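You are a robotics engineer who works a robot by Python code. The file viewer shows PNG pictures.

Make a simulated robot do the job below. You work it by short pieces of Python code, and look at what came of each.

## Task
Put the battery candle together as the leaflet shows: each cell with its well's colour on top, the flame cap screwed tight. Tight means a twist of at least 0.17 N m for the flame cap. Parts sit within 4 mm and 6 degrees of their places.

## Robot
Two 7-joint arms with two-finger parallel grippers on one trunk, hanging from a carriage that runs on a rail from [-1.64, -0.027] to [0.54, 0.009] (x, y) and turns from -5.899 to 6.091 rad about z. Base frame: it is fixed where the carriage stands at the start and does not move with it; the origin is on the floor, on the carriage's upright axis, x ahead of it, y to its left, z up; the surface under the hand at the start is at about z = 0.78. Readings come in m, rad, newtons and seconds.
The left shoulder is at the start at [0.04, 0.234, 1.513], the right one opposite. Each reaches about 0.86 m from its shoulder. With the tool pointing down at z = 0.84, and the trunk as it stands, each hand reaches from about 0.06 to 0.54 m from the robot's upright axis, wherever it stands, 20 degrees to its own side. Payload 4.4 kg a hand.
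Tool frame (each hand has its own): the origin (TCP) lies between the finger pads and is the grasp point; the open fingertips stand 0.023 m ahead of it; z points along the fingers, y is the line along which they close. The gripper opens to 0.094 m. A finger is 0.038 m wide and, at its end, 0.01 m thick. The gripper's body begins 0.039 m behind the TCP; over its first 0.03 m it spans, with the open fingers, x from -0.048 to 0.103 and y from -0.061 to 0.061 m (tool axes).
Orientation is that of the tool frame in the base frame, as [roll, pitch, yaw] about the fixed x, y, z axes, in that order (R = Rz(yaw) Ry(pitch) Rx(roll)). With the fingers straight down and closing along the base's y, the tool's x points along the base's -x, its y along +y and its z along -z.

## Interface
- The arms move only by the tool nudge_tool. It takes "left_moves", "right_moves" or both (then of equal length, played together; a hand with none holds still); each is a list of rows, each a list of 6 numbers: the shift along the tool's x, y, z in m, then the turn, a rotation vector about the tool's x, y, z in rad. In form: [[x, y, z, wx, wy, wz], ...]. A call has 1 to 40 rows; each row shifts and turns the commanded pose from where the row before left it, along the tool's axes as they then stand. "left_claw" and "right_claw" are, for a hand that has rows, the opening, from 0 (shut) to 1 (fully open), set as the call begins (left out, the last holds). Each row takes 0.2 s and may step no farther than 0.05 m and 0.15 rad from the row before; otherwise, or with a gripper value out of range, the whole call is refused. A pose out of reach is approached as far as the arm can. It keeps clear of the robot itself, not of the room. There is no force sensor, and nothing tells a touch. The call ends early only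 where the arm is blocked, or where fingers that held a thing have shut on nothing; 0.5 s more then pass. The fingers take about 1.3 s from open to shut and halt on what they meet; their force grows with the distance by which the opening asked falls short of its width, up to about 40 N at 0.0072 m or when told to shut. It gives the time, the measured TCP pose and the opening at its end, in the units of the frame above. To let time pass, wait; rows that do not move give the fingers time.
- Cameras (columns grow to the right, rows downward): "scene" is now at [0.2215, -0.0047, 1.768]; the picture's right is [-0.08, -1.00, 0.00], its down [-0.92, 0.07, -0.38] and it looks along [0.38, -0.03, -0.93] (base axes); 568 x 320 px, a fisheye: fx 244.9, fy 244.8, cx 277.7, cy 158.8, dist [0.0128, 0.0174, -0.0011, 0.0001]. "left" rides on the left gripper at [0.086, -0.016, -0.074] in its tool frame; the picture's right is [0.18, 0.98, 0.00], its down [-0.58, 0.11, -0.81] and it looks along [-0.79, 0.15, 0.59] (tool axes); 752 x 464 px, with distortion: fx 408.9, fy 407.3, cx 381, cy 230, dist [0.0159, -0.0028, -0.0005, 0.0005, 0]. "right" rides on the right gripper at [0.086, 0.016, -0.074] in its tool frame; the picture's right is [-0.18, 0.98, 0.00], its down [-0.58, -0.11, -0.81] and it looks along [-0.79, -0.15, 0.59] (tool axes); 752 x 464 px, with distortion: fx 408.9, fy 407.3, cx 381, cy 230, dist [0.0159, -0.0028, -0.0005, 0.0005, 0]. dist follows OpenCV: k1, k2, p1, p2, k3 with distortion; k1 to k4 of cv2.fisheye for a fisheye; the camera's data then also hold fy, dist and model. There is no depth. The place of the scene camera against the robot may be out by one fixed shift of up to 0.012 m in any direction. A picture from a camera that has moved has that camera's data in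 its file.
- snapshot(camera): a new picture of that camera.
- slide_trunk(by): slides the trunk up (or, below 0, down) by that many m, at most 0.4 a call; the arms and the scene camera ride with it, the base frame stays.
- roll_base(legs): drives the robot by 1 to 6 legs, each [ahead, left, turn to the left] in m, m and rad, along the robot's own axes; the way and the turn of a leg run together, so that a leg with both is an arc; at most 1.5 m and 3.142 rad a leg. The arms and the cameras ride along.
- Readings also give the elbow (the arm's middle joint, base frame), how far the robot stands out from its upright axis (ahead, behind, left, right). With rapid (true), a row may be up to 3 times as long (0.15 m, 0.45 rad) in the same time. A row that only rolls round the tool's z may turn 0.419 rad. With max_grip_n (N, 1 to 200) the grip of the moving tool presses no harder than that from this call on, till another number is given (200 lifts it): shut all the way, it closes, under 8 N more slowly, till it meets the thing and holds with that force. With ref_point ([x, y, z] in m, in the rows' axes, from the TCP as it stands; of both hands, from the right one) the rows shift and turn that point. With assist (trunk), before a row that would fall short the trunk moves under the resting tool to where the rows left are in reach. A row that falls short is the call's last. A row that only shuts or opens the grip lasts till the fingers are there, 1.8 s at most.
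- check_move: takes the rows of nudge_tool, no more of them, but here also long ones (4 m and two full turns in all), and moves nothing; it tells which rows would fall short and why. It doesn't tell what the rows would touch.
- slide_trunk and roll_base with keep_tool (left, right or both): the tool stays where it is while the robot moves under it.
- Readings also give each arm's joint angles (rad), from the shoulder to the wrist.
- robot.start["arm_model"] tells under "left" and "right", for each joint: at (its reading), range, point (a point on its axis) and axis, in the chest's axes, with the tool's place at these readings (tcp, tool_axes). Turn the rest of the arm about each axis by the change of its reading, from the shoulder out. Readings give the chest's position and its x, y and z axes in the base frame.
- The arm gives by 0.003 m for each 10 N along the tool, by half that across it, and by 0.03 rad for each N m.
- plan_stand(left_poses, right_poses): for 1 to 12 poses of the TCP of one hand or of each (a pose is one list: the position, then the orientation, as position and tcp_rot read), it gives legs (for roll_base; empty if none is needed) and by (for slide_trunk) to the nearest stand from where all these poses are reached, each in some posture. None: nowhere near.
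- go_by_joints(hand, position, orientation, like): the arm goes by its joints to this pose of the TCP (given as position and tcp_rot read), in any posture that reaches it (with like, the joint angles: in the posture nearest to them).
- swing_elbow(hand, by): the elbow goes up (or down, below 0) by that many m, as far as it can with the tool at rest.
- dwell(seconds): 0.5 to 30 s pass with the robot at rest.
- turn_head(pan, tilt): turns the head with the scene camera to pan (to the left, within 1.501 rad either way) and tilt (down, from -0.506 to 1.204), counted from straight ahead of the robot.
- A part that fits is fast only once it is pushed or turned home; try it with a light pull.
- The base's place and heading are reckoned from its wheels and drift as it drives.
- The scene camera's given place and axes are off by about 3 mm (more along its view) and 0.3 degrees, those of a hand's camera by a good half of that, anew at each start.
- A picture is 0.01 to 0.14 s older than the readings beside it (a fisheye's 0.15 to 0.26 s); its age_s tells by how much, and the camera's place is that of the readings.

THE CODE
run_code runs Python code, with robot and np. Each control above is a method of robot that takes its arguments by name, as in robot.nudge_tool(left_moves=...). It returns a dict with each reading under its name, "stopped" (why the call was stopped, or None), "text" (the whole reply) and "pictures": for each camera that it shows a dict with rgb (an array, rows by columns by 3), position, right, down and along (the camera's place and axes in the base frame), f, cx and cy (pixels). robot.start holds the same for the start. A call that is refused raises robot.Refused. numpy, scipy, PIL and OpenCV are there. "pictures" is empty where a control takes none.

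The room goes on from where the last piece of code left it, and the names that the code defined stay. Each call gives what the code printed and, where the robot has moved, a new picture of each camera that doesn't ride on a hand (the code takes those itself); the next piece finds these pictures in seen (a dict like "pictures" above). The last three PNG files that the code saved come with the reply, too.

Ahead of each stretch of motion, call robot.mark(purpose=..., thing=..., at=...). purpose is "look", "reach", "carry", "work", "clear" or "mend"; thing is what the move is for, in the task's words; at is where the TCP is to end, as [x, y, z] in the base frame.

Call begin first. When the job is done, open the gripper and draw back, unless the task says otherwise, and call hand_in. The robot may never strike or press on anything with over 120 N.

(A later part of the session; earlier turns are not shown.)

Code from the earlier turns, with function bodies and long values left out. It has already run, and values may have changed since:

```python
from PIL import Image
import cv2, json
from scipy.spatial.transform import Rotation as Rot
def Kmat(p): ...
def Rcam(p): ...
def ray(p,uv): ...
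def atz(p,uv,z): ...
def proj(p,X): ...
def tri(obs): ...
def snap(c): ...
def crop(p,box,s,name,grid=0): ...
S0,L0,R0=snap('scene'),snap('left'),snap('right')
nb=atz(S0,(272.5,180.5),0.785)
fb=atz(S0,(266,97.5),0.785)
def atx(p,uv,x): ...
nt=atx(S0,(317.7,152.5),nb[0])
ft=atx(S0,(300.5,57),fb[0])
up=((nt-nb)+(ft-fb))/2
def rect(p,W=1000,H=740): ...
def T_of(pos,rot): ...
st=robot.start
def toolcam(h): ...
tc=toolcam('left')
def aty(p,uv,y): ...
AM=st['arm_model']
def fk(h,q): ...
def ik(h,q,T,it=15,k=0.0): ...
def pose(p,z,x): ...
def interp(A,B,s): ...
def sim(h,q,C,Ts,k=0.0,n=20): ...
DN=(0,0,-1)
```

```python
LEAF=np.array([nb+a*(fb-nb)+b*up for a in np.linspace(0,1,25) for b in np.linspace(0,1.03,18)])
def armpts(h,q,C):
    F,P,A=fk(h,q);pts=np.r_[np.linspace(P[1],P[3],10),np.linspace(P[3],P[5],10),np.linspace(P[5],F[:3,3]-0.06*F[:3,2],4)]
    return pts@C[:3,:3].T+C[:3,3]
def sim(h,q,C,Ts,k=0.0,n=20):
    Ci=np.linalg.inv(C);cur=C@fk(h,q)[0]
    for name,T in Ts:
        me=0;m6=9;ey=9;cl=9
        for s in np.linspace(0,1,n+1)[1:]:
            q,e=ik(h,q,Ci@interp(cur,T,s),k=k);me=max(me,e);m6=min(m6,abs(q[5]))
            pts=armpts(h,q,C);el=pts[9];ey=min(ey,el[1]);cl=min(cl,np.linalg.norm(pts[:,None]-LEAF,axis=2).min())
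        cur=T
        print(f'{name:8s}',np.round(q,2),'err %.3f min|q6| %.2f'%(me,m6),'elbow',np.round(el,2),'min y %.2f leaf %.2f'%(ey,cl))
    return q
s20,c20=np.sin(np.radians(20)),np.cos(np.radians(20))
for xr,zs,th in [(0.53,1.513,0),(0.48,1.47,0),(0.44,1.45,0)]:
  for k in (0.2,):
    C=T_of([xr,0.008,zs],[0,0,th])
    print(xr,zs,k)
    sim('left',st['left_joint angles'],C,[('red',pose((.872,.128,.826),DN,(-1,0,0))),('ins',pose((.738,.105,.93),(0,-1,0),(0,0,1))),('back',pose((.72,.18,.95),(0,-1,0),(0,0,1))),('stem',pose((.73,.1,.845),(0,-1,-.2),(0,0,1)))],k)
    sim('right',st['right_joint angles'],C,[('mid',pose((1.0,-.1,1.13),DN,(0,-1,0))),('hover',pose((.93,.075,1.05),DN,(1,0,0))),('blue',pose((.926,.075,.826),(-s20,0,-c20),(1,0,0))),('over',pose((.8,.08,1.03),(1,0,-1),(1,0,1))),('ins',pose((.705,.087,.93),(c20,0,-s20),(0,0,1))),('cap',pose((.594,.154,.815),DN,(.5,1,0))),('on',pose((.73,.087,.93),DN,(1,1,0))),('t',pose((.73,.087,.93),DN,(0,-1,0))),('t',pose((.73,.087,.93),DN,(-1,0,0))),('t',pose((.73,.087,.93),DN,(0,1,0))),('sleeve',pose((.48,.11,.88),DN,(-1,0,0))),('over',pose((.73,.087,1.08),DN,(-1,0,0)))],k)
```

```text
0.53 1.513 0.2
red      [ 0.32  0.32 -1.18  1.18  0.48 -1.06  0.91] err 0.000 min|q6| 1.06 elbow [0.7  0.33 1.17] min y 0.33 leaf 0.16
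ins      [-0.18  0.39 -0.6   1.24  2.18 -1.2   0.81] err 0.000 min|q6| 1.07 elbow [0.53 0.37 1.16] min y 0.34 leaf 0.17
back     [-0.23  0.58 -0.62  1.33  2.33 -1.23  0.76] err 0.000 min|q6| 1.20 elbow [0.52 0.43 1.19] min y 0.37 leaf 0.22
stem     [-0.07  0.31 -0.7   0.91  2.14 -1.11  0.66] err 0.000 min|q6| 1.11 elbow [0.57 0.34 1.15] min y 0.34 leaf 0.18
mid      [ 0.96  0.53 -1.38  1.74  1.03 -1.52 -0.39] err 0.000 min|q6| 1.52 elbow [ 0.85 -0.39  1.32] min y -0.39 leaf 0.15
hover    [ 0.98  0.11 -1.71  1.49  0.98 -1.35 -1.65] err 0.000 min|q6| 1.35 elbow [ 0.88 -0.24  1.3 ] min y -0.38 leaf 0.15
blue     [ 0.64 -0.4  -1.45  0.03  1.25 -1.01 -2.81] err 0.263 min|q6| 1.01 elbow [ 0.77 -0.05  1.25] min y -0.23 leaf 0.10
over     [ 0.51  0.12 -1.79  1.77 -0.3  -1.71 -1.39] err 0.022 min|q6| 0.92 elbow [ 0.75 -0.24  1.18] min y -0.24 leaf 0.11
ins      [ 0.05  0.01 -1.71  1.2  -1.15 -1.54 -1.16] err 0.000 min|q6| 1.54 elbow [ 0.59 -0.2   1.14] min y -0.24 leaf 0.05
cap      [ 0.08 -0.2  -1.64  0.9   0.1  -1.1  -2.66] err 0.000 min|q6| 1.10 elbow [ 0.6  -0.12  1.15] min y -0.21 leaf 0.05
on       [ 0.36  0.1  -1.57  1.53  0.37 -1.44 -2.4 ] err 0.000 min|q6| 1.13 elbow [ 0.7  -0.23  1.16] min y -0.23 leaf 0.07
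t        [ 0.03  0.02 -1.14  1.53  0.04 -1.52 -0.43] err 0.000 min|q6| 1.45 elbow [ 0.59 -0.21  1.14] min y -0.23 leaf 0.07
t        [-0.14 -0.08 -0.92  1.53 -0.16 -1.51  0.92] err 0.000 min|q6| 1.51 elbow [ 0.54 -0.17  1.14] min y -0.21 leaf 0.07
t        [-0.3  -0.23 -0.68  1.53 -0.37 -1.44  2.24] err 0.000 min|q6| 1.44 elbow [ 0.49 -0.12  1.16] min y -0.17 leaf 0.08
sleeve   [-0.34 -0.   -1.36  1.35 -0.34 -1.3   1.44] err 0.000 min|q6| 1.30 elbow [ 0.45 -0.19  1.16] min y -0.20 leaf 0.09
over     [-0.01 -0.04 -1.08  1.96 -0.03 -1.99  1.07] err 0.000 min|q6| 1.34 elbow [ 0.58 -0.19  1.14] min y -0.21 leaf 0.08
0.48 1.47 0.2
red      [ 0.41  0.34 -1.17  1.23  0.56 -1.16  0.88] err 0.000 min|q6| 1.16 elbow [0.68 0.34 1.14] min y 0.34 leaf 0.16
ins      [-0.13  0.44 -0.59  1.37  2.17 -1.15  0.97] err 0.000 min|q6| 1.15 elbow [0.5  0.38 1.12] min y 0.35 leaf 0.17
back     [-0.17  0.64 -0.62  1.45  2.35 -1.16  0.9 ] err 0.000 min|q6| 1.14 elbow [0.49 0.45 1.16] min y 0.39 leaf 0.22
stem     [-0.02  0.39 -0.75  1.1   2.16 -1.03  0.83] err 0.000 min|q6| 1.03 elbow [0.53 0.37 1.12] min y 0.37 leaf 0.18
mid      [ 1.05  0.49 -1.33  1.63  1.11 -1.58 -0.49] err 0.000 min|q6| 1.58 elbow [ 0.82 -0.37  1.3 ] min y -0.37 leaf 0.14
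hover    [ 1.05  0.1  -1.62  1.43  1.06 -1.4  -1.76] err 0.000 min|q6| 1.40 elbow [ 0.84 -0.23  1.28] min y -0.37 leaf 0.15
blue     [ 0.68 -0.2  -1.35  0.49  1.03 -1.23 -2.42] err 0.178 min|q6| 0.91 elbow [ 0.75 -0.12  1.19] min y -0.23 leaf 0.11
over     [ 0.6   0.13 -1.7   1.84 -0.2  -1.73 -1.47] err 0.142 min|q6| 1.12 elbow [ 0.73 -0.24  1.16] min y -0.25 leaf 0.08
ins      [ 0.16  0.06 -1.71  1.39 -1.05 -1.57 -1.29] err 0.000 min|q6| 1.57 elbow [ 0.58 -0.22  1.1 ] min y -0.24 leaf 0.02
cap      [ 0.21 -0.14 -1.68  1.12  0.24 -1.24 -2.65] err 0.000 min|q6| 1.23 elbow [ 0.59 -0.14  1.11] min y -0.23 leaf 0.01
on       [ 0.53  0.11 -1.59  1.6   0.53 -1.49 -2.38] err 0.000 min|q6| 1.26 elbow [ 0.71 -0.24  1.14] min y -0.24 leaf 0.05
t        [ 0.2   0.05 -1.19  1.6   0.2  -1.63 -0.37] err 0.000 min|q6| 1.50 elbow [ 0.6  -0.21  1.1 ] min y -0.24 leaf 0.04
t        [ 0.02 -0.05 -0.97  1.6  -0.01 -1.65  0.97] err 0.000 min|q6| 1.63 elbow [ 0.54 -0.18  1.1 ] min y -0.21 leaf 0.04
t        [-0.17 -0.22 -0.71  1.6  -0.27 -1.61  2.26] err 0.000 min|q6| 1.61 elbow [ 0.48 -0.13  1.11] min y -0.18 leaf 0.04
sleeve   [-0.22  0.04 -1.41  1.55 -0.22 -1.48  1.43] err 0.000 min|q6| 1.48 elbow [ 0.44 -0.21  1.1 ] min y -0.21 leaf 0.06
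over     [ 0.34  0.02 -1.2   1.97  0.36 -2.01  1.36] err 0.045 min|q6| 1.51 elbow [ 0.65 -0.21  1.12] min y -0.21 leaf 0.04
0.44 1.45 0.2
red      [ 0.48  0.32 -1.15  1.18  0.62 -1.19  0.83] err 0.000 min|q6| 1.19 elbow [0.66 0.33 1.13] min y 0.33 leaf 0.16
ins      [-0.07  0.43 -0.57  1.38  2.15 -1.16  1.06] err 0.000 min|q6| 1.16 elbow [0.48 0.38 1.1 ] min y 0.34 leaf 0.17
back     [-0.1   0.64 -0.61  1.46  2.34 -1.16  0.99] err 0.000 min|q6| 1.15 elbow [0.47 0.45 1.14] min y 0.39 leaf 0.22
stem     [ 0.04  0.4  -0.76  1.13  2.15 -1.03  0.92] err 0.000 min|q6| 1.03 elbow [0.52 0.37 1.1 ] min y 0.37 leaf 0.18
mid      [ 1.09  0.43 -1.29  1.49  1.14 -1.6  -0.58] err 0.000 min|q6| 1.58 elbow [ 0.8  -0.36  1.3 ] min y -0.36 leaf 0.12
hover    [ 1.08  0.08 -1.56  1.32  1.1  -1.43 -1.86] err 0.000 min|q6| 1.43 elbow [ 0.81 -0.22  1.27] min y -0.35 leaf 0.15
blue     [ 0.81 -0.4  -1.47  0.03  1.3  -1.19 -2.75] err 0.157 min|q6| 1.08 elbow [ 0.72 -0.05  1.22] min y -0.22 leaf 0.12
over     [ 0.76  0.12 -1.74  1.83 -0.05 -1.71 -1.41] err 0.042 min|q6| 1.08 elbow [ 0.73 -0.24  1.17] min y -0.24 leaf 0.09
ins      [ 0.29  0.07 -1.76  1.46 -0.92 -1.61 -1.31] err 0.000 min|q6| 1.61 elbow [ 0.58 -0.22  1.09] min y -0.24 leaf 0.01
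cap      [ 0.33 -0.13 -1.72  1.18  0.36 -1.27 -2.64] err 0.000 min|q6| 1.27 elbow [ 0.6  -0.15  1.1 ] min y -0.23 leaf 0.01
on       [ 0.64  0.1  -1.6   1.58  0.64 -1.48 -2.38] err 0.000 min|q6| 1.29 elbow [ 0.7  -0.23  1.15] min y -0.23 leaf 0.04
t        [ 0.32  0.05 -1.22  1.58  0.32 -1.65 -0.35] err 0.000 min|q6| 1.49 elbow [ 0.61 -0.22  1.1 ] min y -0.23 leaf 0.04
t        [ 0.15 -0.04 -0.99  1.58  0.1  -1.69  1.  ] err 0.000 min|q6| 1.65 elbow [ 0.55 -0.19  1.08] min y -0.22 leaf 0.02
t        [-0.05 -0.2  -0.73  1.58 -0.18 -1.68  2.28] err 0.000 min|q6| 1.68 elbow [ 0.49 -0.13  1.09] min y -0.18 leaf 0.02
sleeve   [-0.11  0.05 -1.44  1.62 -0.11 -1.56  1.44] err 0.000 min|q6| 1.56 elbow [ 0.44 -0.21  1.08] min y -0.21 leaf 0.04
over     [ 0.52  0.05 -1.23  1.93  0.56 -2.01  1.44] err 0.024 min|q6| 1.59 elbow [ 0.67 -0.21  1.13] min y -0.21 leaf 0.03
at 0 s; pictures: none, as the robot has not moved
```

```python
r=robot.check_move(right_moves=[[0.40,0.25,0.21,0,0,0]])
print({k:v for k,v in r.items() if k!='pictures'})
r=robot.check_move(right_moves=[[0.40,0.25,0.21,0,0,0],[0,0,0,0,0,-6.0]])
print(r['text'])
r=robot.check_move(right_moves=[[0.40,0.25,0.21,0,0,0]]+[[0,0,0,0,0,0.1]]*39)
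print(r['text'])
def pl(T): return list(T[:3,3])+list(Rot.from_matrix(T[:3,:3]).as_euler('xyz'))
r=robot.plan_stand(left_poses=[pl(pose((.872,.128,.826),DN,(-1,0,0))),pl(pose((.926,.075,.826),DN,(1,0,0))),pl(pose((.73,.1,.845),(0,-1,-.2),(0,0,1)))],right_poses=[pl(pose((.73,.087,.93),DN,(1,1,0))),pl(pose((.594,.154,.815),DN,(.5,1,0)))])
print(r['text'])
```

```text
{'stopped': None, 'text': 'every row is in reach', 'every row is in reach': ''}
right hand would fall short: row 2 (row 2: joint 3, 7 at its end (1 is at the shoulder); short by 0.003 m and 0.628 rad; another posture of the arm reaches the last pose; with assist the robot looks for a place from which the rows are in reach)
right hand would fall short: row 24, 25, 26, 27, 28, 29, 30, 31, 32, 33, 34, 35, 36, 37, 38, 39, 40 (row 24: the arm would meet the robot's body; short by 0.0 m and 0.087 rad; another posture of the arm reaches the last pose; with assist the robot looks for a place from which the rows are in reach)
legs: [[0.3935, 0.0065, 0.0]]
by: -0.3
at 0 s; pictures: scene
```

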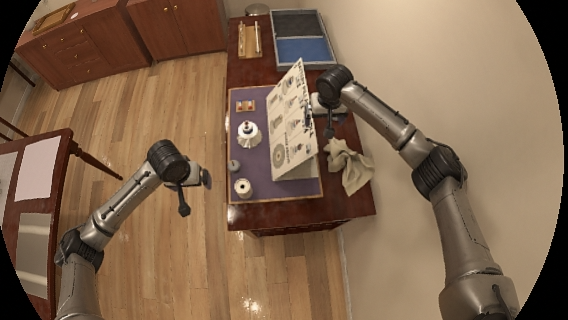

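```python
def rel(A,B):
    D=np.linalg.inv(A)@B; return [float(v) for v in np.r_[D[:3,3],Rot.from_matrix(D[:3,:3]).as_rotvec()]]
TL0=T_of(st['left_position'],st['left_tcp_rot']);TR0=T_of(st['right_position'],st['right_tcp_rot'])
def chk(h,T0,C,Ts):
    cur=T0;rows=[]
    for n,T in Ts:
        T=np.linalg.inv(C)@T;rows.append(rel(cur,T));cur=T
    print(h,robot.check_move(**{h+'_moves':rows})['text'])
def yawp(p,a): return pose(p,DN,(np.cos(np.radians(a)),np.sin(np.radians(a)),0))
for th in (90,75):
    C=T_of([0.535,0.009,0],[0,0,np.radians(th)]);Cz=C.copy();Cz[2,3]=1.513
    RS=[('pre',yawp((.88,.128,.95),180)),('red',yawp((.872,.128,.826),180)),('up',yawp((.872,.128,.9),180)),('ins',pose((.755,.087,.93),(-1,0,0),(0,0,1))),('mid',pose((.88,.1,.97),(-.5,.3,-1),(0,-1,0))),('blue',yawp((.926,.075,.826),0)),('mid',pose((.88,.1,.97),(-.5,.3,-1),(0,-1,0))),('ins',pose((.737,.087,.94),(-1,0,0),(0,0,1))),('stem',pose((.745,.087,.845),(-1,0,-.25),(0,0,1)))]
    LS=[('hover',yawp((.62,.22,1.0),130)),('cap',yawp((.594,.154,.815),-90)),('cap',yawp((.594,.154,.815),-50)),('on',yawp((.73,.087,.93),-50)),('t',yawp((.73,.087,.93),-150)),('t',yawp((.73,.087,.93),-250)),('t',yawp((.73,.087,.93),-350))]
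    LS2=[('t',yawp((.73,.087,.93),-180)),('sleeve',yawp((.48,.11,.88),130)),('up',yawp((.55,.11,1.05),130)),('over',yawp((.73,.087,1.08),130))]
    print(th)
    sim('right',st['right_joint angles'],Cz,RS,0.2);chk('right',TR0,C,RS[:6]);chk('right',TR0,C,RS[5:])
    sim('left',st['left_joint angles'],Cz,LS,0.2);chk('left',TL0,C,LS)
    sim('left',st['left_joint angles'],Cz,LS2,0.2);chk('left',TL0,C,LS2)
print(atz(S0,[(55,290),(72,132),(122,180)],0.75))
```

```text
90
pre      [-0.36  1.1  -0.88  2.03  0.33 -0.95  2.64] err 0.000 min|q6| 0.95 elbow [1.09 0.   1.33] min y 0.00 leaf 0.23
red      [-0.33  0.78 -0.82  1.57  0.32 -0.78  2.39] err 0.000 min|q6| 0.78 elbow [ 1.02 -0.02  1.24] min y -0.02 leaf 0.16
up       [-0.48  0.88 -0.66  1.86  0.33 -0.94  2.4 ] err 0.000 min|q6| 0.79 elbow [ 1.05 -0.04  1.28] min y -0.04 leaf 0.17
ins      [-0.39  0.67 -0.68  1.26  2.45 -1.28  0.49] err 0.000 min|q6| 0.34 elbow [ 0.99 -0.05  1.22] min y -0.05 leaf 0.15
mid      [-0.88  1.08 -0.41  1.97  0.69 -0.23  0.59] err 0.000 min|q6| 0.22 elbow [ 1.09 -0.08  1.37] min y -0.08 leaf 0.16
blue     [-0.16  0.98 -1.26  1.53  0.19 -0.56 -0.33] err 0.000 min|q6| 0.23 elbow [1.06 0.02 1.28] min y -0.07 leaf 0.12
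mid      [-0.82  1.13 -0.51  1.97  0.46 -0.19  0.87] err 0.000 min|q6| 0.19 elbow [ 1.1  -0.06  1.38] min y -0.06 leaf 0.12
ins      [ 0.49  0.71 -2.34  1.34  0.61  1.19  2.81] err 0.000 min|q6| 0.04 elbow [1.   0.17 1.24] min y -0.04 leaf 0.16
stem     [ 0.24  0.65 -1.96  1.01  0.35  1.02  3.  ] err 0.020 min|q6| 1.02 elbow [0.97 0.11 1.2 ] min y 0.11 leaf 0.12
right every row is in reach
right every row is in reach
hover    [ 0.7   0.07 -1.84  1.72  0.66 -1.47 -0.61] err 0.000 min|q6| 1.47 elbow [0.3  0.28 1.22] min y 0.22 leaf 0.33
cap      [-0.05 -0.01 -1.14  1.16 -0.05 -1.15  1.16] err 0.000 min|q6| 1.15 elbow [0.33 0.04 1.14] min y 0.04 leaf 0.18
cap      [-0.17 -0.08 -0.92  1.16 -0.2  -1.13  1.69] err 0.000 min|q6| 1.13 elbow [0.35 0.01 1.14] min y 0.01 leaf 0.18
on       [-0.27 -0.29 -1.1   1.26 -0.38 -1.41  1.85] err 0.000 min|q6| 1.15 elbow [ 0.44 -0.03  1.17] min y -0.03 leaf 0.18
t        [ 0.03 -0.21 -1.5   1.26  0.02 -1.48  0.45] err 0.000 min|q6| 1.42 elbow [0.41 0.06 1.15] min y -0.03 leaf 0.18
t        [ 0.29 -0.23 -1.83  1.26  0.34 -1.43 -1.01] err 0.000 min|q6| 1.43 elbow [0.42 0.14 1.17] min y 0.07 leaf 0.18
t        [ 0.48 -0.31 -2.07  1.26  0.58 -1.33 -2.55] err 0.000 min|q6| 1.33 elbow [0.44 0.2  1.2 ] min y 0.15 leaf 0.18
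left left hand would fall short: row 4, 5, 6, 7 (row 4: the arm would meet the robot's body; short by 0.036 m and 0.0 rad; no clear posture reaches the last pose from here; it does with the tool turned by [-0.262, -0.052, 0.0] rad about the base axes; with assist the robot looks for a place from which the rows are in reach)
t        [ 0.29 -0.23 -1.82  1.26  0.34 -1.43  0.21] err 0.000 min|q6| 1.43 elbow [0.42 0.14 1.17] min y 0.14 leaf 0.18
sleeve   [ 0.37  0.38 -1.9   1.71  0.25 -1.24 -0.64] err 0.000 min|q6| 1.24 elbow [0.19 0.17 1.18] min y 0.15 leaf 0.18
up       [ 0.36  0.26 -1.72  2.13  0.33 -1.8  -0.64] err 0.000 min|q6| 1.27 elbow [0.23 0.17 1.17] min y 0.16 leaf 0.19
over     [ 0.35 -0.24 -1.74  1.7   0.41 -1.86 -0.58] err 0.000 min|q6| 1.81 elbow [0.42 0.17 1.18] min y 0.17 leaf 0.25
left left hand would fall short: row 1, 4 (row 1: the arm would meet the robot's body; short by 0.039 m and 0.105 rad; the last pose is in reach with the trunk moved by -0.6 m; with assist the robot looks for a place from which the rows are in reach)
75
pre      [-0.1   0.96 -0.93  1.98  0.47 -1.12  2.28] err 0.000 min|q6| 1.12 elbow [ 1.05 -0.09  1.28] min y -0.09 leaf 0.22
red      [-0.11  0.7  -0.9   1.51  0.4  -0.91  2.1 ] err 0.000 min|q6| 0.91 elbow [ 0.98 -0.08  1.21] min y -0.09 leaf 0.16
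up       [-0.2   0.81 -0.8   1.81  0.41 -1.09  2.14] err 0.000 min|q6| 0.92 elbow [ 1.01 -0.11  1.24] min y -0.11 leaf 0.16
ins      [-0.17  0.63 -0.79  1.23  2.27 -1.38  0.67] err 0.000 min|q6| 0.75 elbow [ 0.96 -0.1   1.2 ] min y -0.11 leaf 0.13
mid      [-0.3   1.15 -0.85  1.95  0.93 -0.4   0.38] err 0.000 min|q6| 0.40 elbow [ 1.09 -0.13  1.34] min y -0.13 leaf 0.13
blue     [ 0.13  0.92 -1.41  1.51  0.43 -0.65 -0.71] err 0.000 min|q6| 0.42 elbow [ 1.05 -0.05  1.26] min y -0.12 leaf 0.12
mid      [-0.18  1.19 -1.    1.95  0.87 -0.35  0.49] err 0.000 min|q6| 0.35 elbow [ 1.09 -0.11  1.35] min y -0.11 leaf 0.12
ins      [-0.07  0.7  -1.04  1.3   2.45 -1.23  0.61] err 0.000 min|q6| 0.38 elbow [ 0.98 -0.08  1.21] min y -0.10 leaf 0.15
stem     [-0.07  0.52 -0.9   0.96  2.18 -1.21  0.57] err 0.000 min|q6| 1.21 elbow [ 0.93 -0.06  1.18] min y -0.08 leaf 0.12
right every row is in reach
right every row is in reach
hover    [ 0.67  0.24 -1.77  1.84  0.61 -1.48 -0.43] err 0.000 min|q6| 1.48 elbow [0.32 0.34 1.22] min y 0.33 leaf 0.33
cap      [-0.08  0.07 -1.07  1.25 -0.04 -1.15  1.35] err 0.000 min|q6| 1.15 elbow [0.32 0.09 1.14] min y 0.09 leaf 0.18
cap      [-0.2  -0.01 -0.85  1.25 -0.17 -1.14  1.87] err 0.000 min|q6| 1.14 elbow [0.33 0.05 1.14] min y 0.05 leaf 0.18
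on       [-0.22 -0.25 -1.02  1.34 -0.33 -1.44  2.01] err 0.000 min|q6| 1.15 elbow [0.42 0.02 1.16] min y 0.02 leaf 0.18
t        [ 0.11 -0.14 -1.45  1.34  0.09 -1.49  0.66] err 0.000 min|q6| 1.45 elbow [0.41 0.13 1.15] min y 0.02 leaf 0.18
t        [ 0.38 -0.16 -1.8   1.34  0.41 -1.41 -0.79] err 0.000 min|q6| 1.41 elbow [0.44 0.21 1.17] min y 0.13 leaf 0.18
t        [ 0.58 -0.23 -2.05  1.34  0.63 -1.3  -2.32] err 0.000 min|q6| 1.30 elbow [0.47 0.26 1.2 ] min y 0.21 leaf 0.18
left every row is in reach
t        [ 0.33 -0.15 -1.73  1.34  0.35 -1.44  0.38] err 0.000 min|q6| 1.44 elbow [0.43 0.2  1.16] min y 0.20 leaf 0.18
sleeve   [ 0.32  0.45 -1.87  1.75  0.19 -1.24 -0.4 ] err 0.000 min|q6| 1.24 elbow [0.21 0.24 1.18] min y 0.20 leaf 0.18
up       [ 0.31  0.35 -1.67  2.19  0.28 -1.8  -0.44] err 0.000 min|q6| 1.27 elbow [0.25 0.24 1.17] min y 0.23 leaf 0.19
over     [ 0.4  -0.15 -1.65  1.77  0.43 -1.86 -0.4 ] err 0.000 min|q6| 1.81 elbow [0.44 0.22 1.18] min y 0.22 leaf 0.25
left every row is in reach
[[-0.0111  1.1765  0.75  ]
 [ 0.9125  1.2189  0.75  ]
 [ 0.5819  0.7436  0.75  ]]
at 0 s; pictures: scene
```

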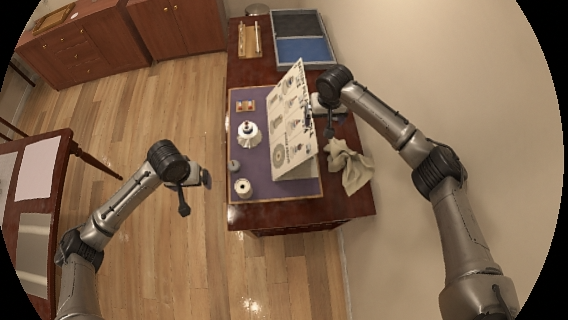

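```python
for th in (70,65,60):
  C=T_of([0.53,0.009,0],[0,0,np.radians(th)]);Cz=C.copy();Cz[2,3]=1.513
  print(th)
  if th==65: sim('right',st['right_joint angles'],Cz,RS,0.2)
  chk('right',TR0,C,RS[:6]);chk('right',TR0,C,RS[5:])
  for hx,hy in [(.73,.087),(.75,.06)]:
    LS=[('hover',yawp((.62,.22,1.0),130)),('cap',yawp((.594,.154,.815),-90)),('cap',yawp((.594,.154,.815),-10)),('on',yawp((hx,hy,.93),-10)),('t',yawp((hx,hy,.93),-150)),('t',yawp((hx,hy,.93),-250)),('t',yawp((hx,hy,.93),-350))]
    LS2=[('t',yawp((hx,hy,.93),-180)),('sleeve',yawp((.48,.11,.88),130)),('up',yawp((.55,.11,1.05),130)),('over',yawp((hx,hy,1.09),130))]
    chk('left',TL0,C,LS);chk('left',TL0,C,LS2)
```

```text
70
right every row is in reach
right every row is in reach
left every row is in reach
left every row is in reach
left left hand would fall short: row 4, 5, 6, 7 (row 4: the arm would meet the robot's body; short by 0.042 m and 0.0 rad; the last pose is in reach with the trunk moved by -0.1 m; with assist the robot looks for a place from which the rows are in reach)
left left hand would fall short: row 1 (row 1: the arm would meet the robot's body; short by 0.025 m and 0.052 rad; another posture of the arm reaches the last pose; with assist the robot looks for a place from which the rows are in reach)
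65
pre      [ 0.05  0.85 -0.98  1.91  0.52 -1.22  2.09] err 0.000 min|q6| 1.22 elbow [ 1.01 -0.14  1.25] min y -0.14 leaf 0.18
red      [ 0.02  0.62 -0.95  1.45  0.43 -0.98  1.92] err 0.000 min|q6| 0.98 elbow [ 0.95 -0.12  1.19] min y -0.14 leaf 0.13
up       [-0.04  0.72 -0.86  1.75  0.44 -1.17  1.96] err 0.000 min|q6| 0.99 elbow [ 0.97 -0.14  1.22] min y -0.14 leaf 0.13
ins      [-0.03  0.56 -0.84  1.16  2.16 -1.49  0.76] err 0.000 min|q6| 0.97 elbow [ 0.93 -0.12  1.18] min y -0.15 leaf 0.11
mid      [-0.05  1.07 -0.95  1.9   1.1  -0.6   0.16] err 0.000 min|q6| 0.60 elbow [ 1.05 -0.18  1.31] min y -0.18 leaf 0.11
blue     [ 0.26  0.84 -1.44  1.45  0.55 -0.72 -0.97] err 0.000 min|q6| 0.61 elbow [ 1.02 -0.1   1.25] min y -0.18 leaf 0.12
mid      [ 0.03  1.09 -1.06  1.9   1.09 -0.55  0.2 ] err 0.000 min|q6| 0.55 elbow [ 1.06 -0.17  1.32] min y -0.17 leaf 0.12
ins      [ 0.05  0.63 -1.06  1.24  2.31 -1.34  0.73] err 0.000 min|q6| 0.60 elbow [ 0.95 -0.11  1.2 ] min y -0.16 leaf 0.12
stem     [ 0.06  0.45 -0.95  0.88  2.05 -1.32  0.63] err 0.000 min|q6| 1.32 elbow [ 0.9  -0.08  1.17] min y -0.11 leaf 0.12
right every row is in reach
right every row is in reach
left every row is in reach
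left every row is in reach
left left hand would fall short: row 4, 5, 6, 7 (row 4: the arm would meet the robot's body; short by 0.04 m and 0.0 rad; the last pose is in reach with the trunk moved by -0.05 m; with assist the robot looks for a place from which the rows are in reach)
left every row is in reach
60
right every row is in reach
right every row is in reach
left every row is in reach
left every row is in reach
left left hand would fall short: row 4, 5 (row 4: the arm would meet the robot's body; short by 0.04 m and 0.0 rad; another posture of the arm reaches the last pose; with assist the robot looks for a place from which the rows are in reach)
left every row is in reach
at 0 s; pictures: scene
```

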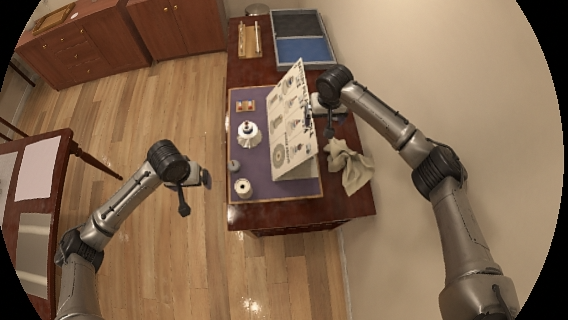

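```python
for th in (68,):
  C=T_of([0.53,0.009,0],[0,0,np.radians(th)]);Cz=C.copy();Cz[2,3]=1.513
  for hx,hy in [(.74,.075),(.75,.06)]:
   for a0 in (-50,-80):
    LS=[('hover',yawp((.62,.22,1.0),130)),('cap',yawp((.594,.154,.815),-110)),('cap',yawp((.594,.154,.815),a0)),('on',yawp((hx,hy,.93),a0))]+[('t',yawp((hx,hy,.93),a0-40*i)) for i in range(1,11)]
    print(hx,a0);chk('left',TL0,C,LS)
```

```text
0.74 -50
left left hand would fall short: row 13, 14 (row 13: the arm would meet the robot's body; short by 0.001 m and 0.611 rad; another posture of the arm reaches the last pose; with assist the robot looks for a place from which the rows are in reach)
0.74 -80
left left hand would fall short: row 12, 13, 14 (row 12: the arm would meet the robot's body; short by 0.001 m and 0.419 rad; another posture of the arm reaches the last pose; with assist the robot looks for a place from which the rows are in reach)
0.75 -50
left left hand would fall short: row 4, 5, 6, 7, 8, 9, 10, 11, 12, 13, 14 (row 4: the arm would meet the robot's body; short by 0.021 m and 0.0 rad; the last pose is in reach with the trunk moved by -0.05 m; with assist the robot looks for a place from which the rows are in reach)
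0.75 -80
left left hand would fall short: row 4, 5, 6, 7, 8, 9, 10, 11, 12, 13, 14 (row 4: the arm would meet the robot's body; short by 0.021 m and 0.0 rad; the last pose is in reach with the trunk moved by -0.05 m; with assist the robot looks for a place from which the rows are in reach)
at 0 s; pictures: scene
```

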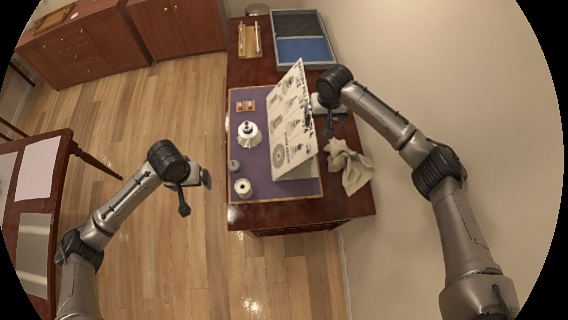

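```python
th=np.radians(65);dx,dy=0.535,0.009;ct=1/np.tan(th/2)
leg=[float(th/2*(ct*dx+dy)),float(th/2*(-dx+ct*dy)),float(th)]
robot.mark(purpose='reach',thing='cell',at=[0.941,0.478,1.141])
r=robot.roll_base(legs=[leg]);print(r['text'])
S1,L1,R1=snap('scene'),snap('left'),snap('right')
Image.fromarray(L1['rgb']).save('a.png');Image.fromarray(R1['rgb']).save('b.png')
```

```text
time: 3.4
left_position: [0.4932, 0.4959, 1.122]
left_tcp_rot: [-3.141, -0.001, -1.982]
left_opening: 0.094
left_joint angles: [0.55, 0.757, -0.913, 1.93, 0.887, -1.655, 0.899]
left_elbow: [0.1835, 0.389, 1.2757]
right_position: [0.9301, 0.4899, 1.1403]
right_tcp_rot: [-3.14, 0.001, -1.983]
right_opening: 0.0939
right_joint angles: [0.948, 0.422, -1.089, 1.279, 0.981, -1.576, 0.716]
right_elbow: [1.0012, 0.1675, 1.318]
trunk travel left (down, up): [-0.73, 0.04]
robot x, y, heading: [0.5373, 0.0069, 1.154]
stands out: [0.652, 0.094, 0.556, 0.447]
chest position: [0.5355, 0.0087, 1.5131]
chest axes: [[0.3998, 0.9166, 0.0002], [-0.9166, 0.3998, 0.0], [-0.0001, -0.0002, 1.0]]
head pan, tilt: [-0.077, 1.183]
cut short: leg 1
at 3 s; pictures: scene, a.png, b.png
```

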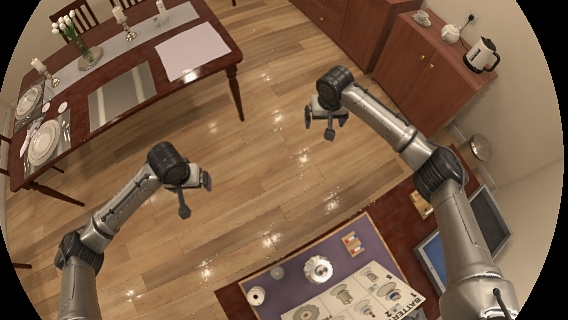

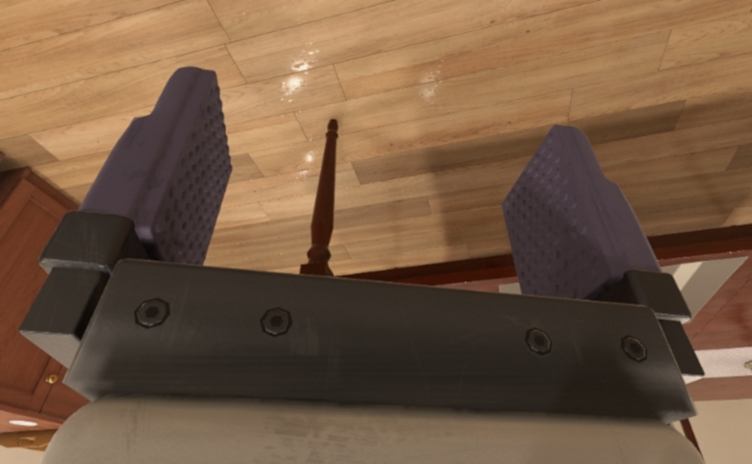

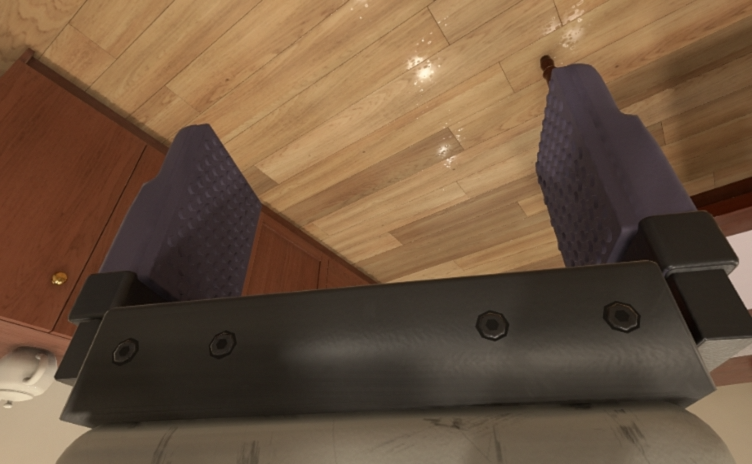

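```python
last=r
print({k:v for k,v in S1.items() if k!='rgb'})
crop(S1,(235,220,375,315),9,'a.png',10)
Image.fromarray(rect(S1)).save('b.png')
for n,X in dict(red=(0.7385,0.0857,0.9068),blue=(0.7194,0.0861,0.9045),cell=(0.8787,0.1274,0.8073),cap=(0.5945,0.1543,0.8172),sl=(0.4824,0.1107,0.88),mat=(1.0301,0.19,0.7819),ft=ft,fb=fb).items(): print(n,proj(S1,X))
```

```text
{'position': array([0.629 , 0.2097, 1.7681]), 'right': array([ 0.8831, -0.4691,  0.    ]), 'down': array([-0.4343, -0.8175, -0.3782]), 'along': array([ 0.1774,  0.334 , -0.9257]), 'f': 244.9, 'cx': 277.7, 'cy': 158.8, 'fy': 244.8, 'dist': array([ 0.0128,  0.0174, -0.0011,  0.0001]), 'model': 'fisheye', 'age_s': 0.192}
red [322.8831 269.479 ]
blue [317.9274 272.1112]
cell [343.591  240.6956]
cap [276.5085 270.8626]
sl [253.8535 296.7763]
mat [363.8829 209.7318]
ft [424.5168 296.1477]
fb [372.4129 258.3009]
at 3 s; pictures: a.png, b.png
```

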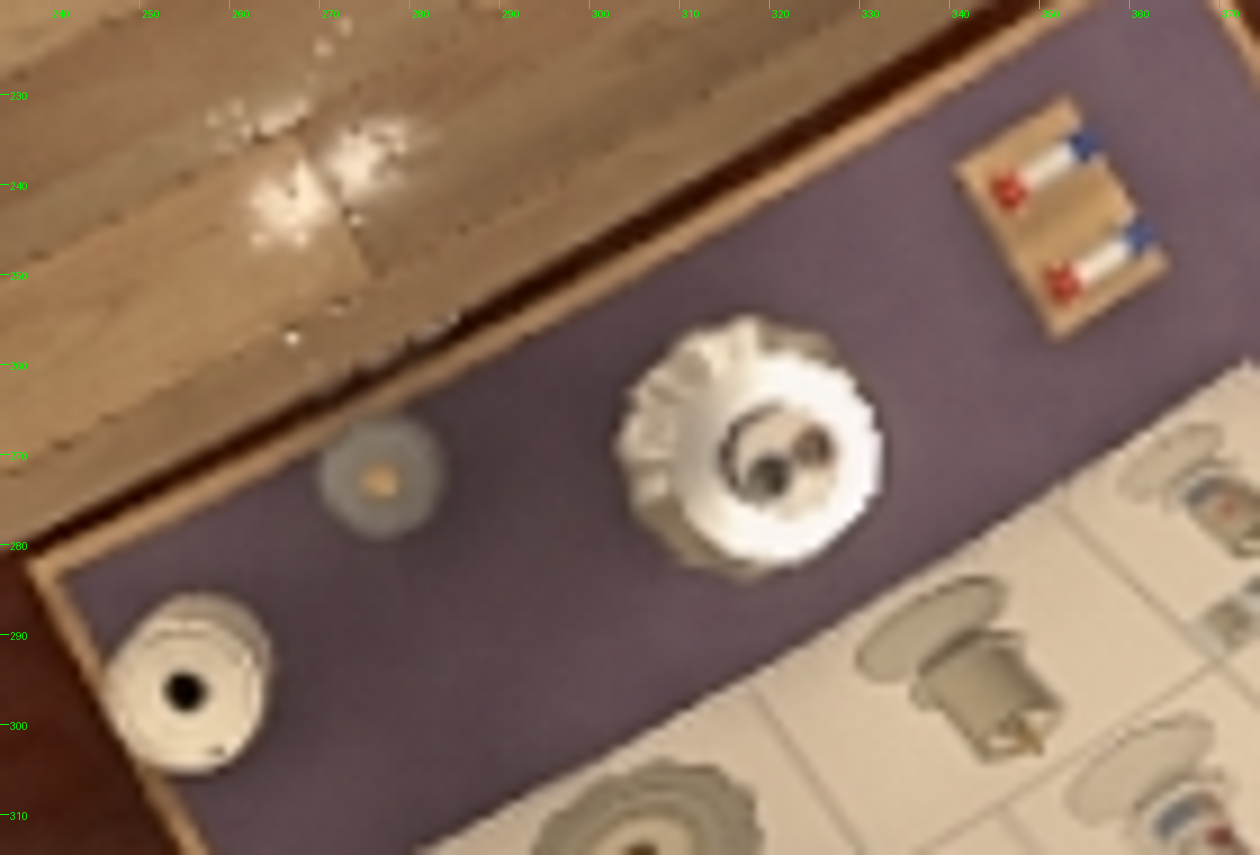

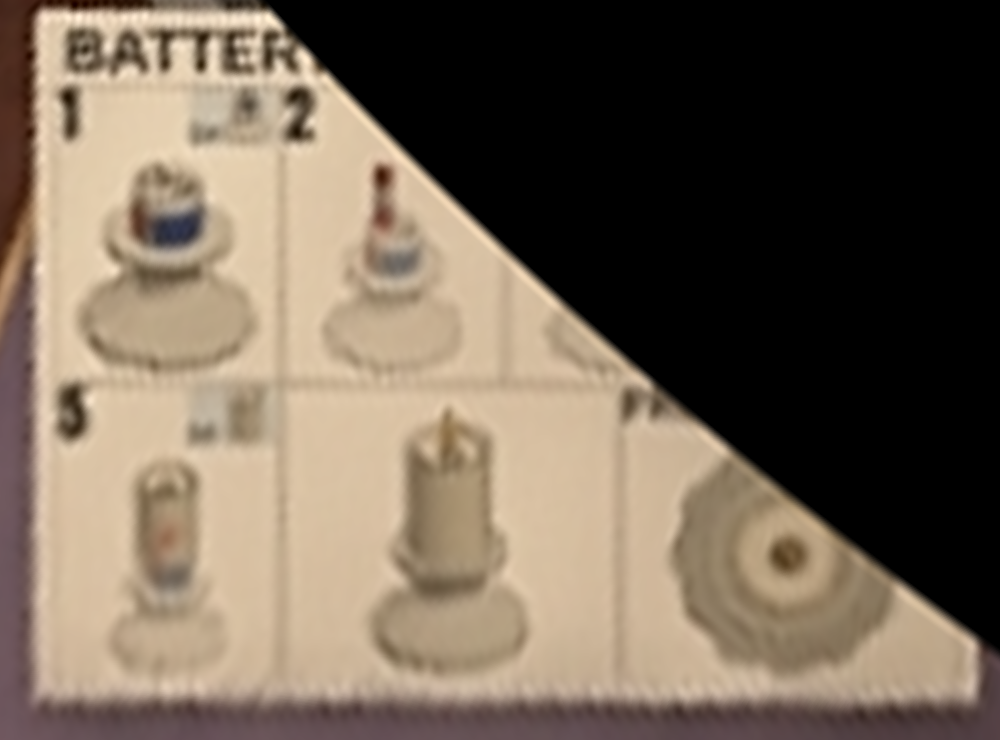

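```python
for n,uv in dict(c1r=(345.0,241.6),c1b=(356.3,234.6),c2r=(351,251.9),c2b=(362.3,244.8)).items(): print(n,atz(S1,uv,0.808))
TC={'left':T_of([0.4932,0.4959,1.122],[np.pi,0,-1.9825]),'right':T_of([0.9301,0.4899,1.1405],[np.pi,0,-1.9825])}
LOG=[]
def dense(T0,way,blend=0.4,n=40):
    # polyline of poses with rounded corners; way = [(T, speed fraction)]
    P=[T0]+[w[0] for w in way];V=[w[1] for w in way];out=[(T0,V[0])];start=T0
    def L(A,B):
        d=np.array(rel(A,B));return max(np.linalg.norm(d[:3])/0.05,np.linalg.norm(d[3:])/0.15,1e-6)
    for i in range(1,len(P)):
        if i<len(P)-1:
            b=way[i-1][2] if len(way[i-1])>2 else blend
            l0,l1=L(P[i-1],P[i]),L(P[i],P[i+1]);m=b*min(l0,l1)
            a=interp(P[i],P[i-1],m/l0);c=interp(P[i],P[i+1],m/l1)
            out+=[(interp(start,a,s),V[i-1]) for s in np.linspace(0,1,n)[1:]]
            out+=[(interp(interp(a,P[i],s),interp(P[i],c,s),s),V[i-1]*(1-s)+V[i]*s) for s in np.linspace(0,1,n)[1:]]
            start=c
        else: out+=[(interp(start,P[i],s),V[i-1]) for s in np.linspace(0,1,n)[1:]]
    t=np.r_[0,np.cumsum([L(out[i][0],out[i+1][0])/out[i+1][1] for i in range(len(out)-1)])]
    return [o[0] for o in out],t
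def sample(D,t,N):
    res=[]
    for x in np.linspace(0,t[-1],N+1):
        i=min(np.searchsorted(t,x,'right')-1,len(t)-2);res.append(interp(D[i],D[i+1],(x-t[i])/max(t[i+1]-t[i],1e-12)))
    return res
def plan(**ways):
    ds={h:dense(TC[h],w) for h,w in ways.items()}
    N=max(1,int(np.ceil(max(d[1][-1] for d in ds.values()))))
    return {h:sample(*d,N) for h,d in ds.items()}
def rows_of(P): return [rel(P[i],P[i+1]) for i in range(len(P)-1)]
def chestT(r):
    C=np.eye(4);C[:3,:3]=np.array(r['chest axes']).T;C[:3,3]=r['chest position'];return C
def check(pl_):
    print('rows',len(next(iter(pl_.values())))-1,robot.check_move(**{h+'_moves':rows_of(P) for h,P in pl_.items()})['text'])
    C=chestT(last);Ci=np.linalg.inv(C)
    for h,P in pl_.items():
        q=last[h+'_joint angles'];cl=9;ey=9;m6=9
        for T in P[1:]:
            q,e=ik(h,q,Ci@T);pts=armpts(h,q,C);ey=min(ey,pts[9,1]);cl=min(cl,np.linalg.norm(pts[:,None]-LEAF,axis=2).min());m6=min(m6,abs(q[5]))
        print(h,np.round(q,2),'elbow',pts[9],'leaf %.3f miny %.2f min|q6| %.2f'%(cl,ey,m6))
def meas(r,h): return T_of(r[h+'_position'],r[h+'_tcp_rot'])
def go(pl_,**kw):
    global last
    r=robot.nudge_tool(**{h+'_moves':rows_of(P) for h,P in pl_.items()},**kw);last=r
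    for h,P in pl_.items(): TC[h]=P[-1]
    LOG.append((dict(TC),r))
    print('t',r['time'],'stopped',r['stopped'],'chest z',r['chest position'][2],[ (k,r[k]) for k in r if k not in st])
    for h in pl_:
        M=meas(r,h);print(h,M[:3,3],'dpos mm',np.round(1e3*(M[:3,3]-TC[h][:3,3]),1),'drot mrad',np.round(1e3*Rot.from_matrix(M[:3,:3]@TC[h][:3,:3].T).as_rotvec(),1),'open',r[h+'_opening'],'q',r[h+'_joint angles'],'elbow',r[h+'_elbow'])
    return r
def hsnap(h):
    p=snap(h);p['TC']=TC[h].copy();p['TM']=meas(last,h);p['h']=h;p['open']=last[h+'_opening'];return p
p=plan(right=[(yawp((0.878,0.19,0.90),180),0.8)]);check(p)
robot.mark(purpose='reach',thing='cell for the red well',at=[0.88,0.123,0.826])
go(p,right_claw=0.5)
R2=hsnap('right');Image.fromarray(R2['rgb']).resize((1504,928),Image.BICUBIC).save('a.png')
```

```text
c1r [0.8816 0.1214 0.808 ]
c1b [0.9365 0.1209 0.808 ]
c2r [0.8817 0.073  0.808 ]
c2b [0.9366 0.0722 0.808 ]
rows 10 every row is in reach
right [ 0.13  0.68 -0.98  1.65  0.52 -1.18  2.01] elbow [ 0.9866 -0.0804  1.2103] leaf 0.173 miny -0.08 min|q6| 1.18
t 5.9 stopped None chest z 1.513 [("right joints allow a turn about the tool's z of", [2.094, -5.934])]
right [0.8803 0.1907 0.9017] dpos mm [2.3 0.7 1.7] drot mrad [-1.6 -3.  -0.6] open 0.0466 q [0.134, 0.677, -0.97, 1.648, 0.522, -1.189, 2.0] elbow [0.9896, -0.081, 1.2099]
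at 6 s; pictures: scene, a.png
```

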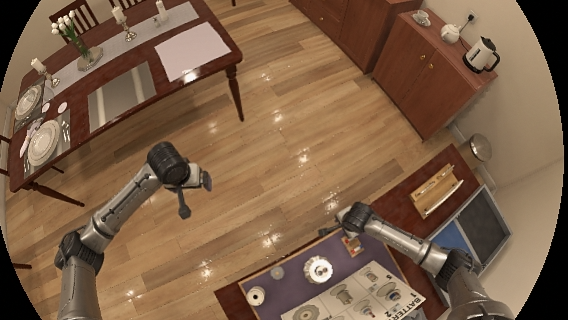

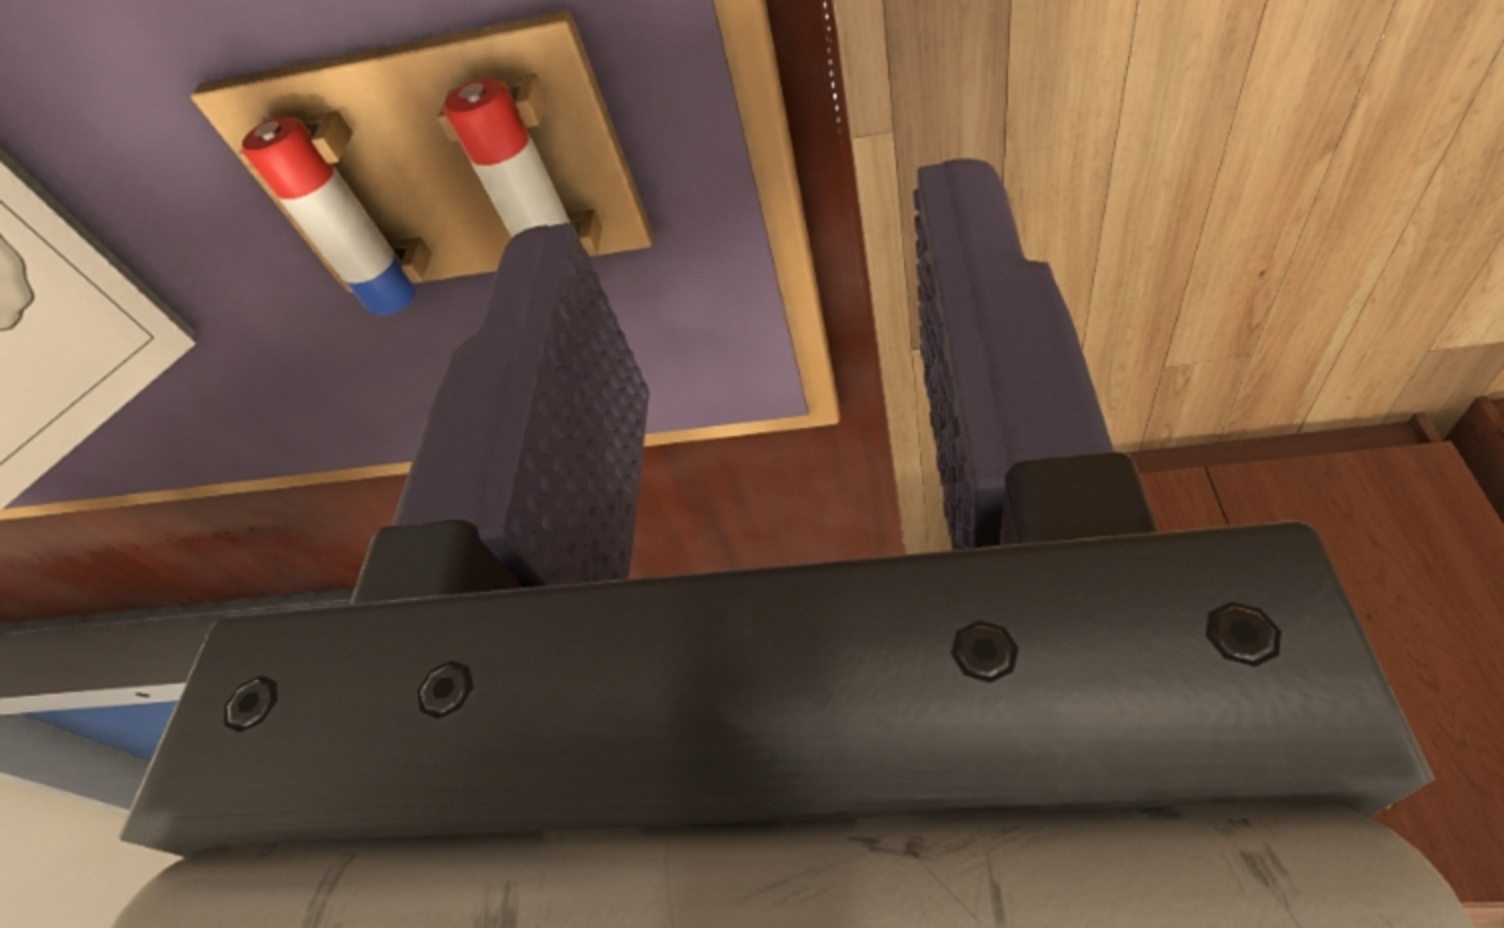

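```python
crop(R2,(85,0,335,170),6,'a.png',20)
print(R2['position'],R2['TM'][:3,:3].T@(R2['position']-R2['TM'][:3,3]), R2['TM'][:3,:3].T@Rcam(R2))
print(atz(R2,[(236,46),(133,67)],0.808))
print(atz(R2,[(96.5,48.5),(283,9.5),(325,123)],0.794))
```

```text
[0.795  0.2079 0.9753] [ 0.0851  0.017  -0.0739] [[-0.1844 -0.5833 -0.791 ]
 [ 0.9829 -0.1071 -0.1501]
 [ 0.0028 -0.8051  0.5931]]
[[0.877  0.1287 0.808 ]
 [0.878  0.0788 0.808 ]]
[[0.8735 0.0576 0.794 ]
 [0.8722 0.1497 0.794 ]
 [0.9341 0.1495 0.794 ]]
at 6 s; pictures: a.png
```

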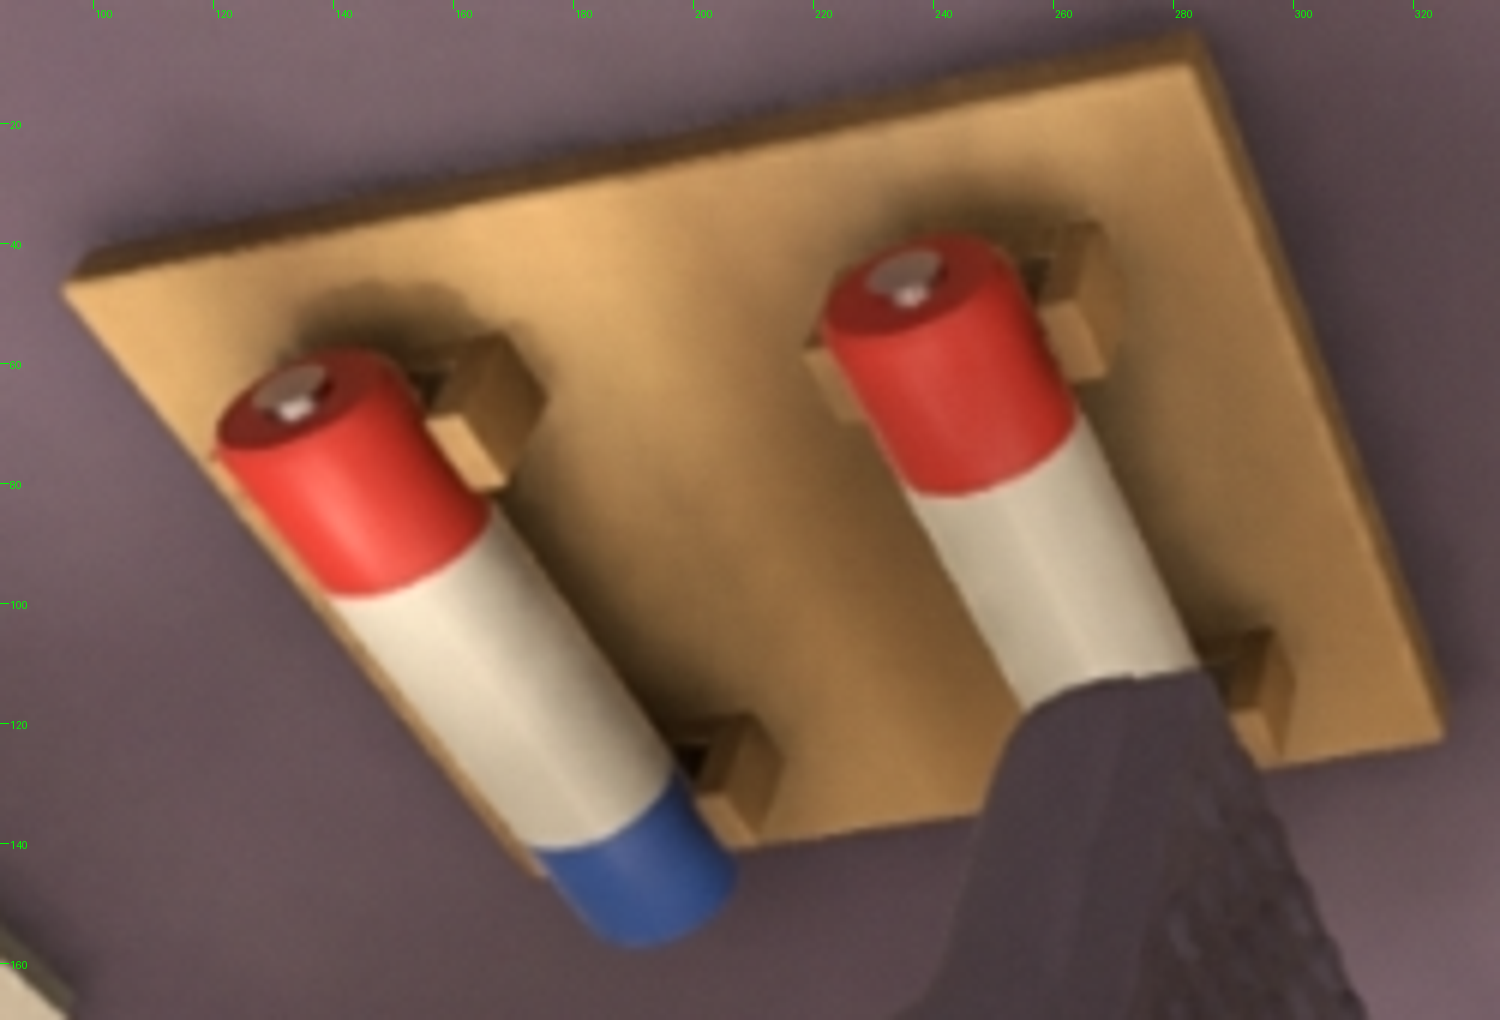

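```python
p=plan(right=[(yawp((0.880,0.128,0.865),180),0.6)]);go(p)
R3=hsnap('right');Image.fromarray(R3['rgb']).resize((1504,928),Image.BICUBIC).save('a.png')
crop(R3,(170,20,480,220),5,'b.png',20)
print(R3['position'],R3['TM'][:3,:3].T@(R3['position']-R3['TM'][:3,3]))
```

```text
t 6.9 stopped None chest z 1.513 [("right joints allow a turn about the tool's z of", [2.094, -6.109])]
right [0.8828 0.1274 0.868 ] dpos mm [ 2.8 -0.6  3. ] drot mrad [-1.6 -3.   1.6] open 0.0466 q [0.01, 0.726, -0.969, 1.63, 0.459, -1.052, 2.012] elbow [0.9854, -0.119, 1.2174]
[0.797  0.1431 0.9426] [ 0.0856  0.0157 -0.0749]
at 7 s; pictures: scene, a.png, b.png
```

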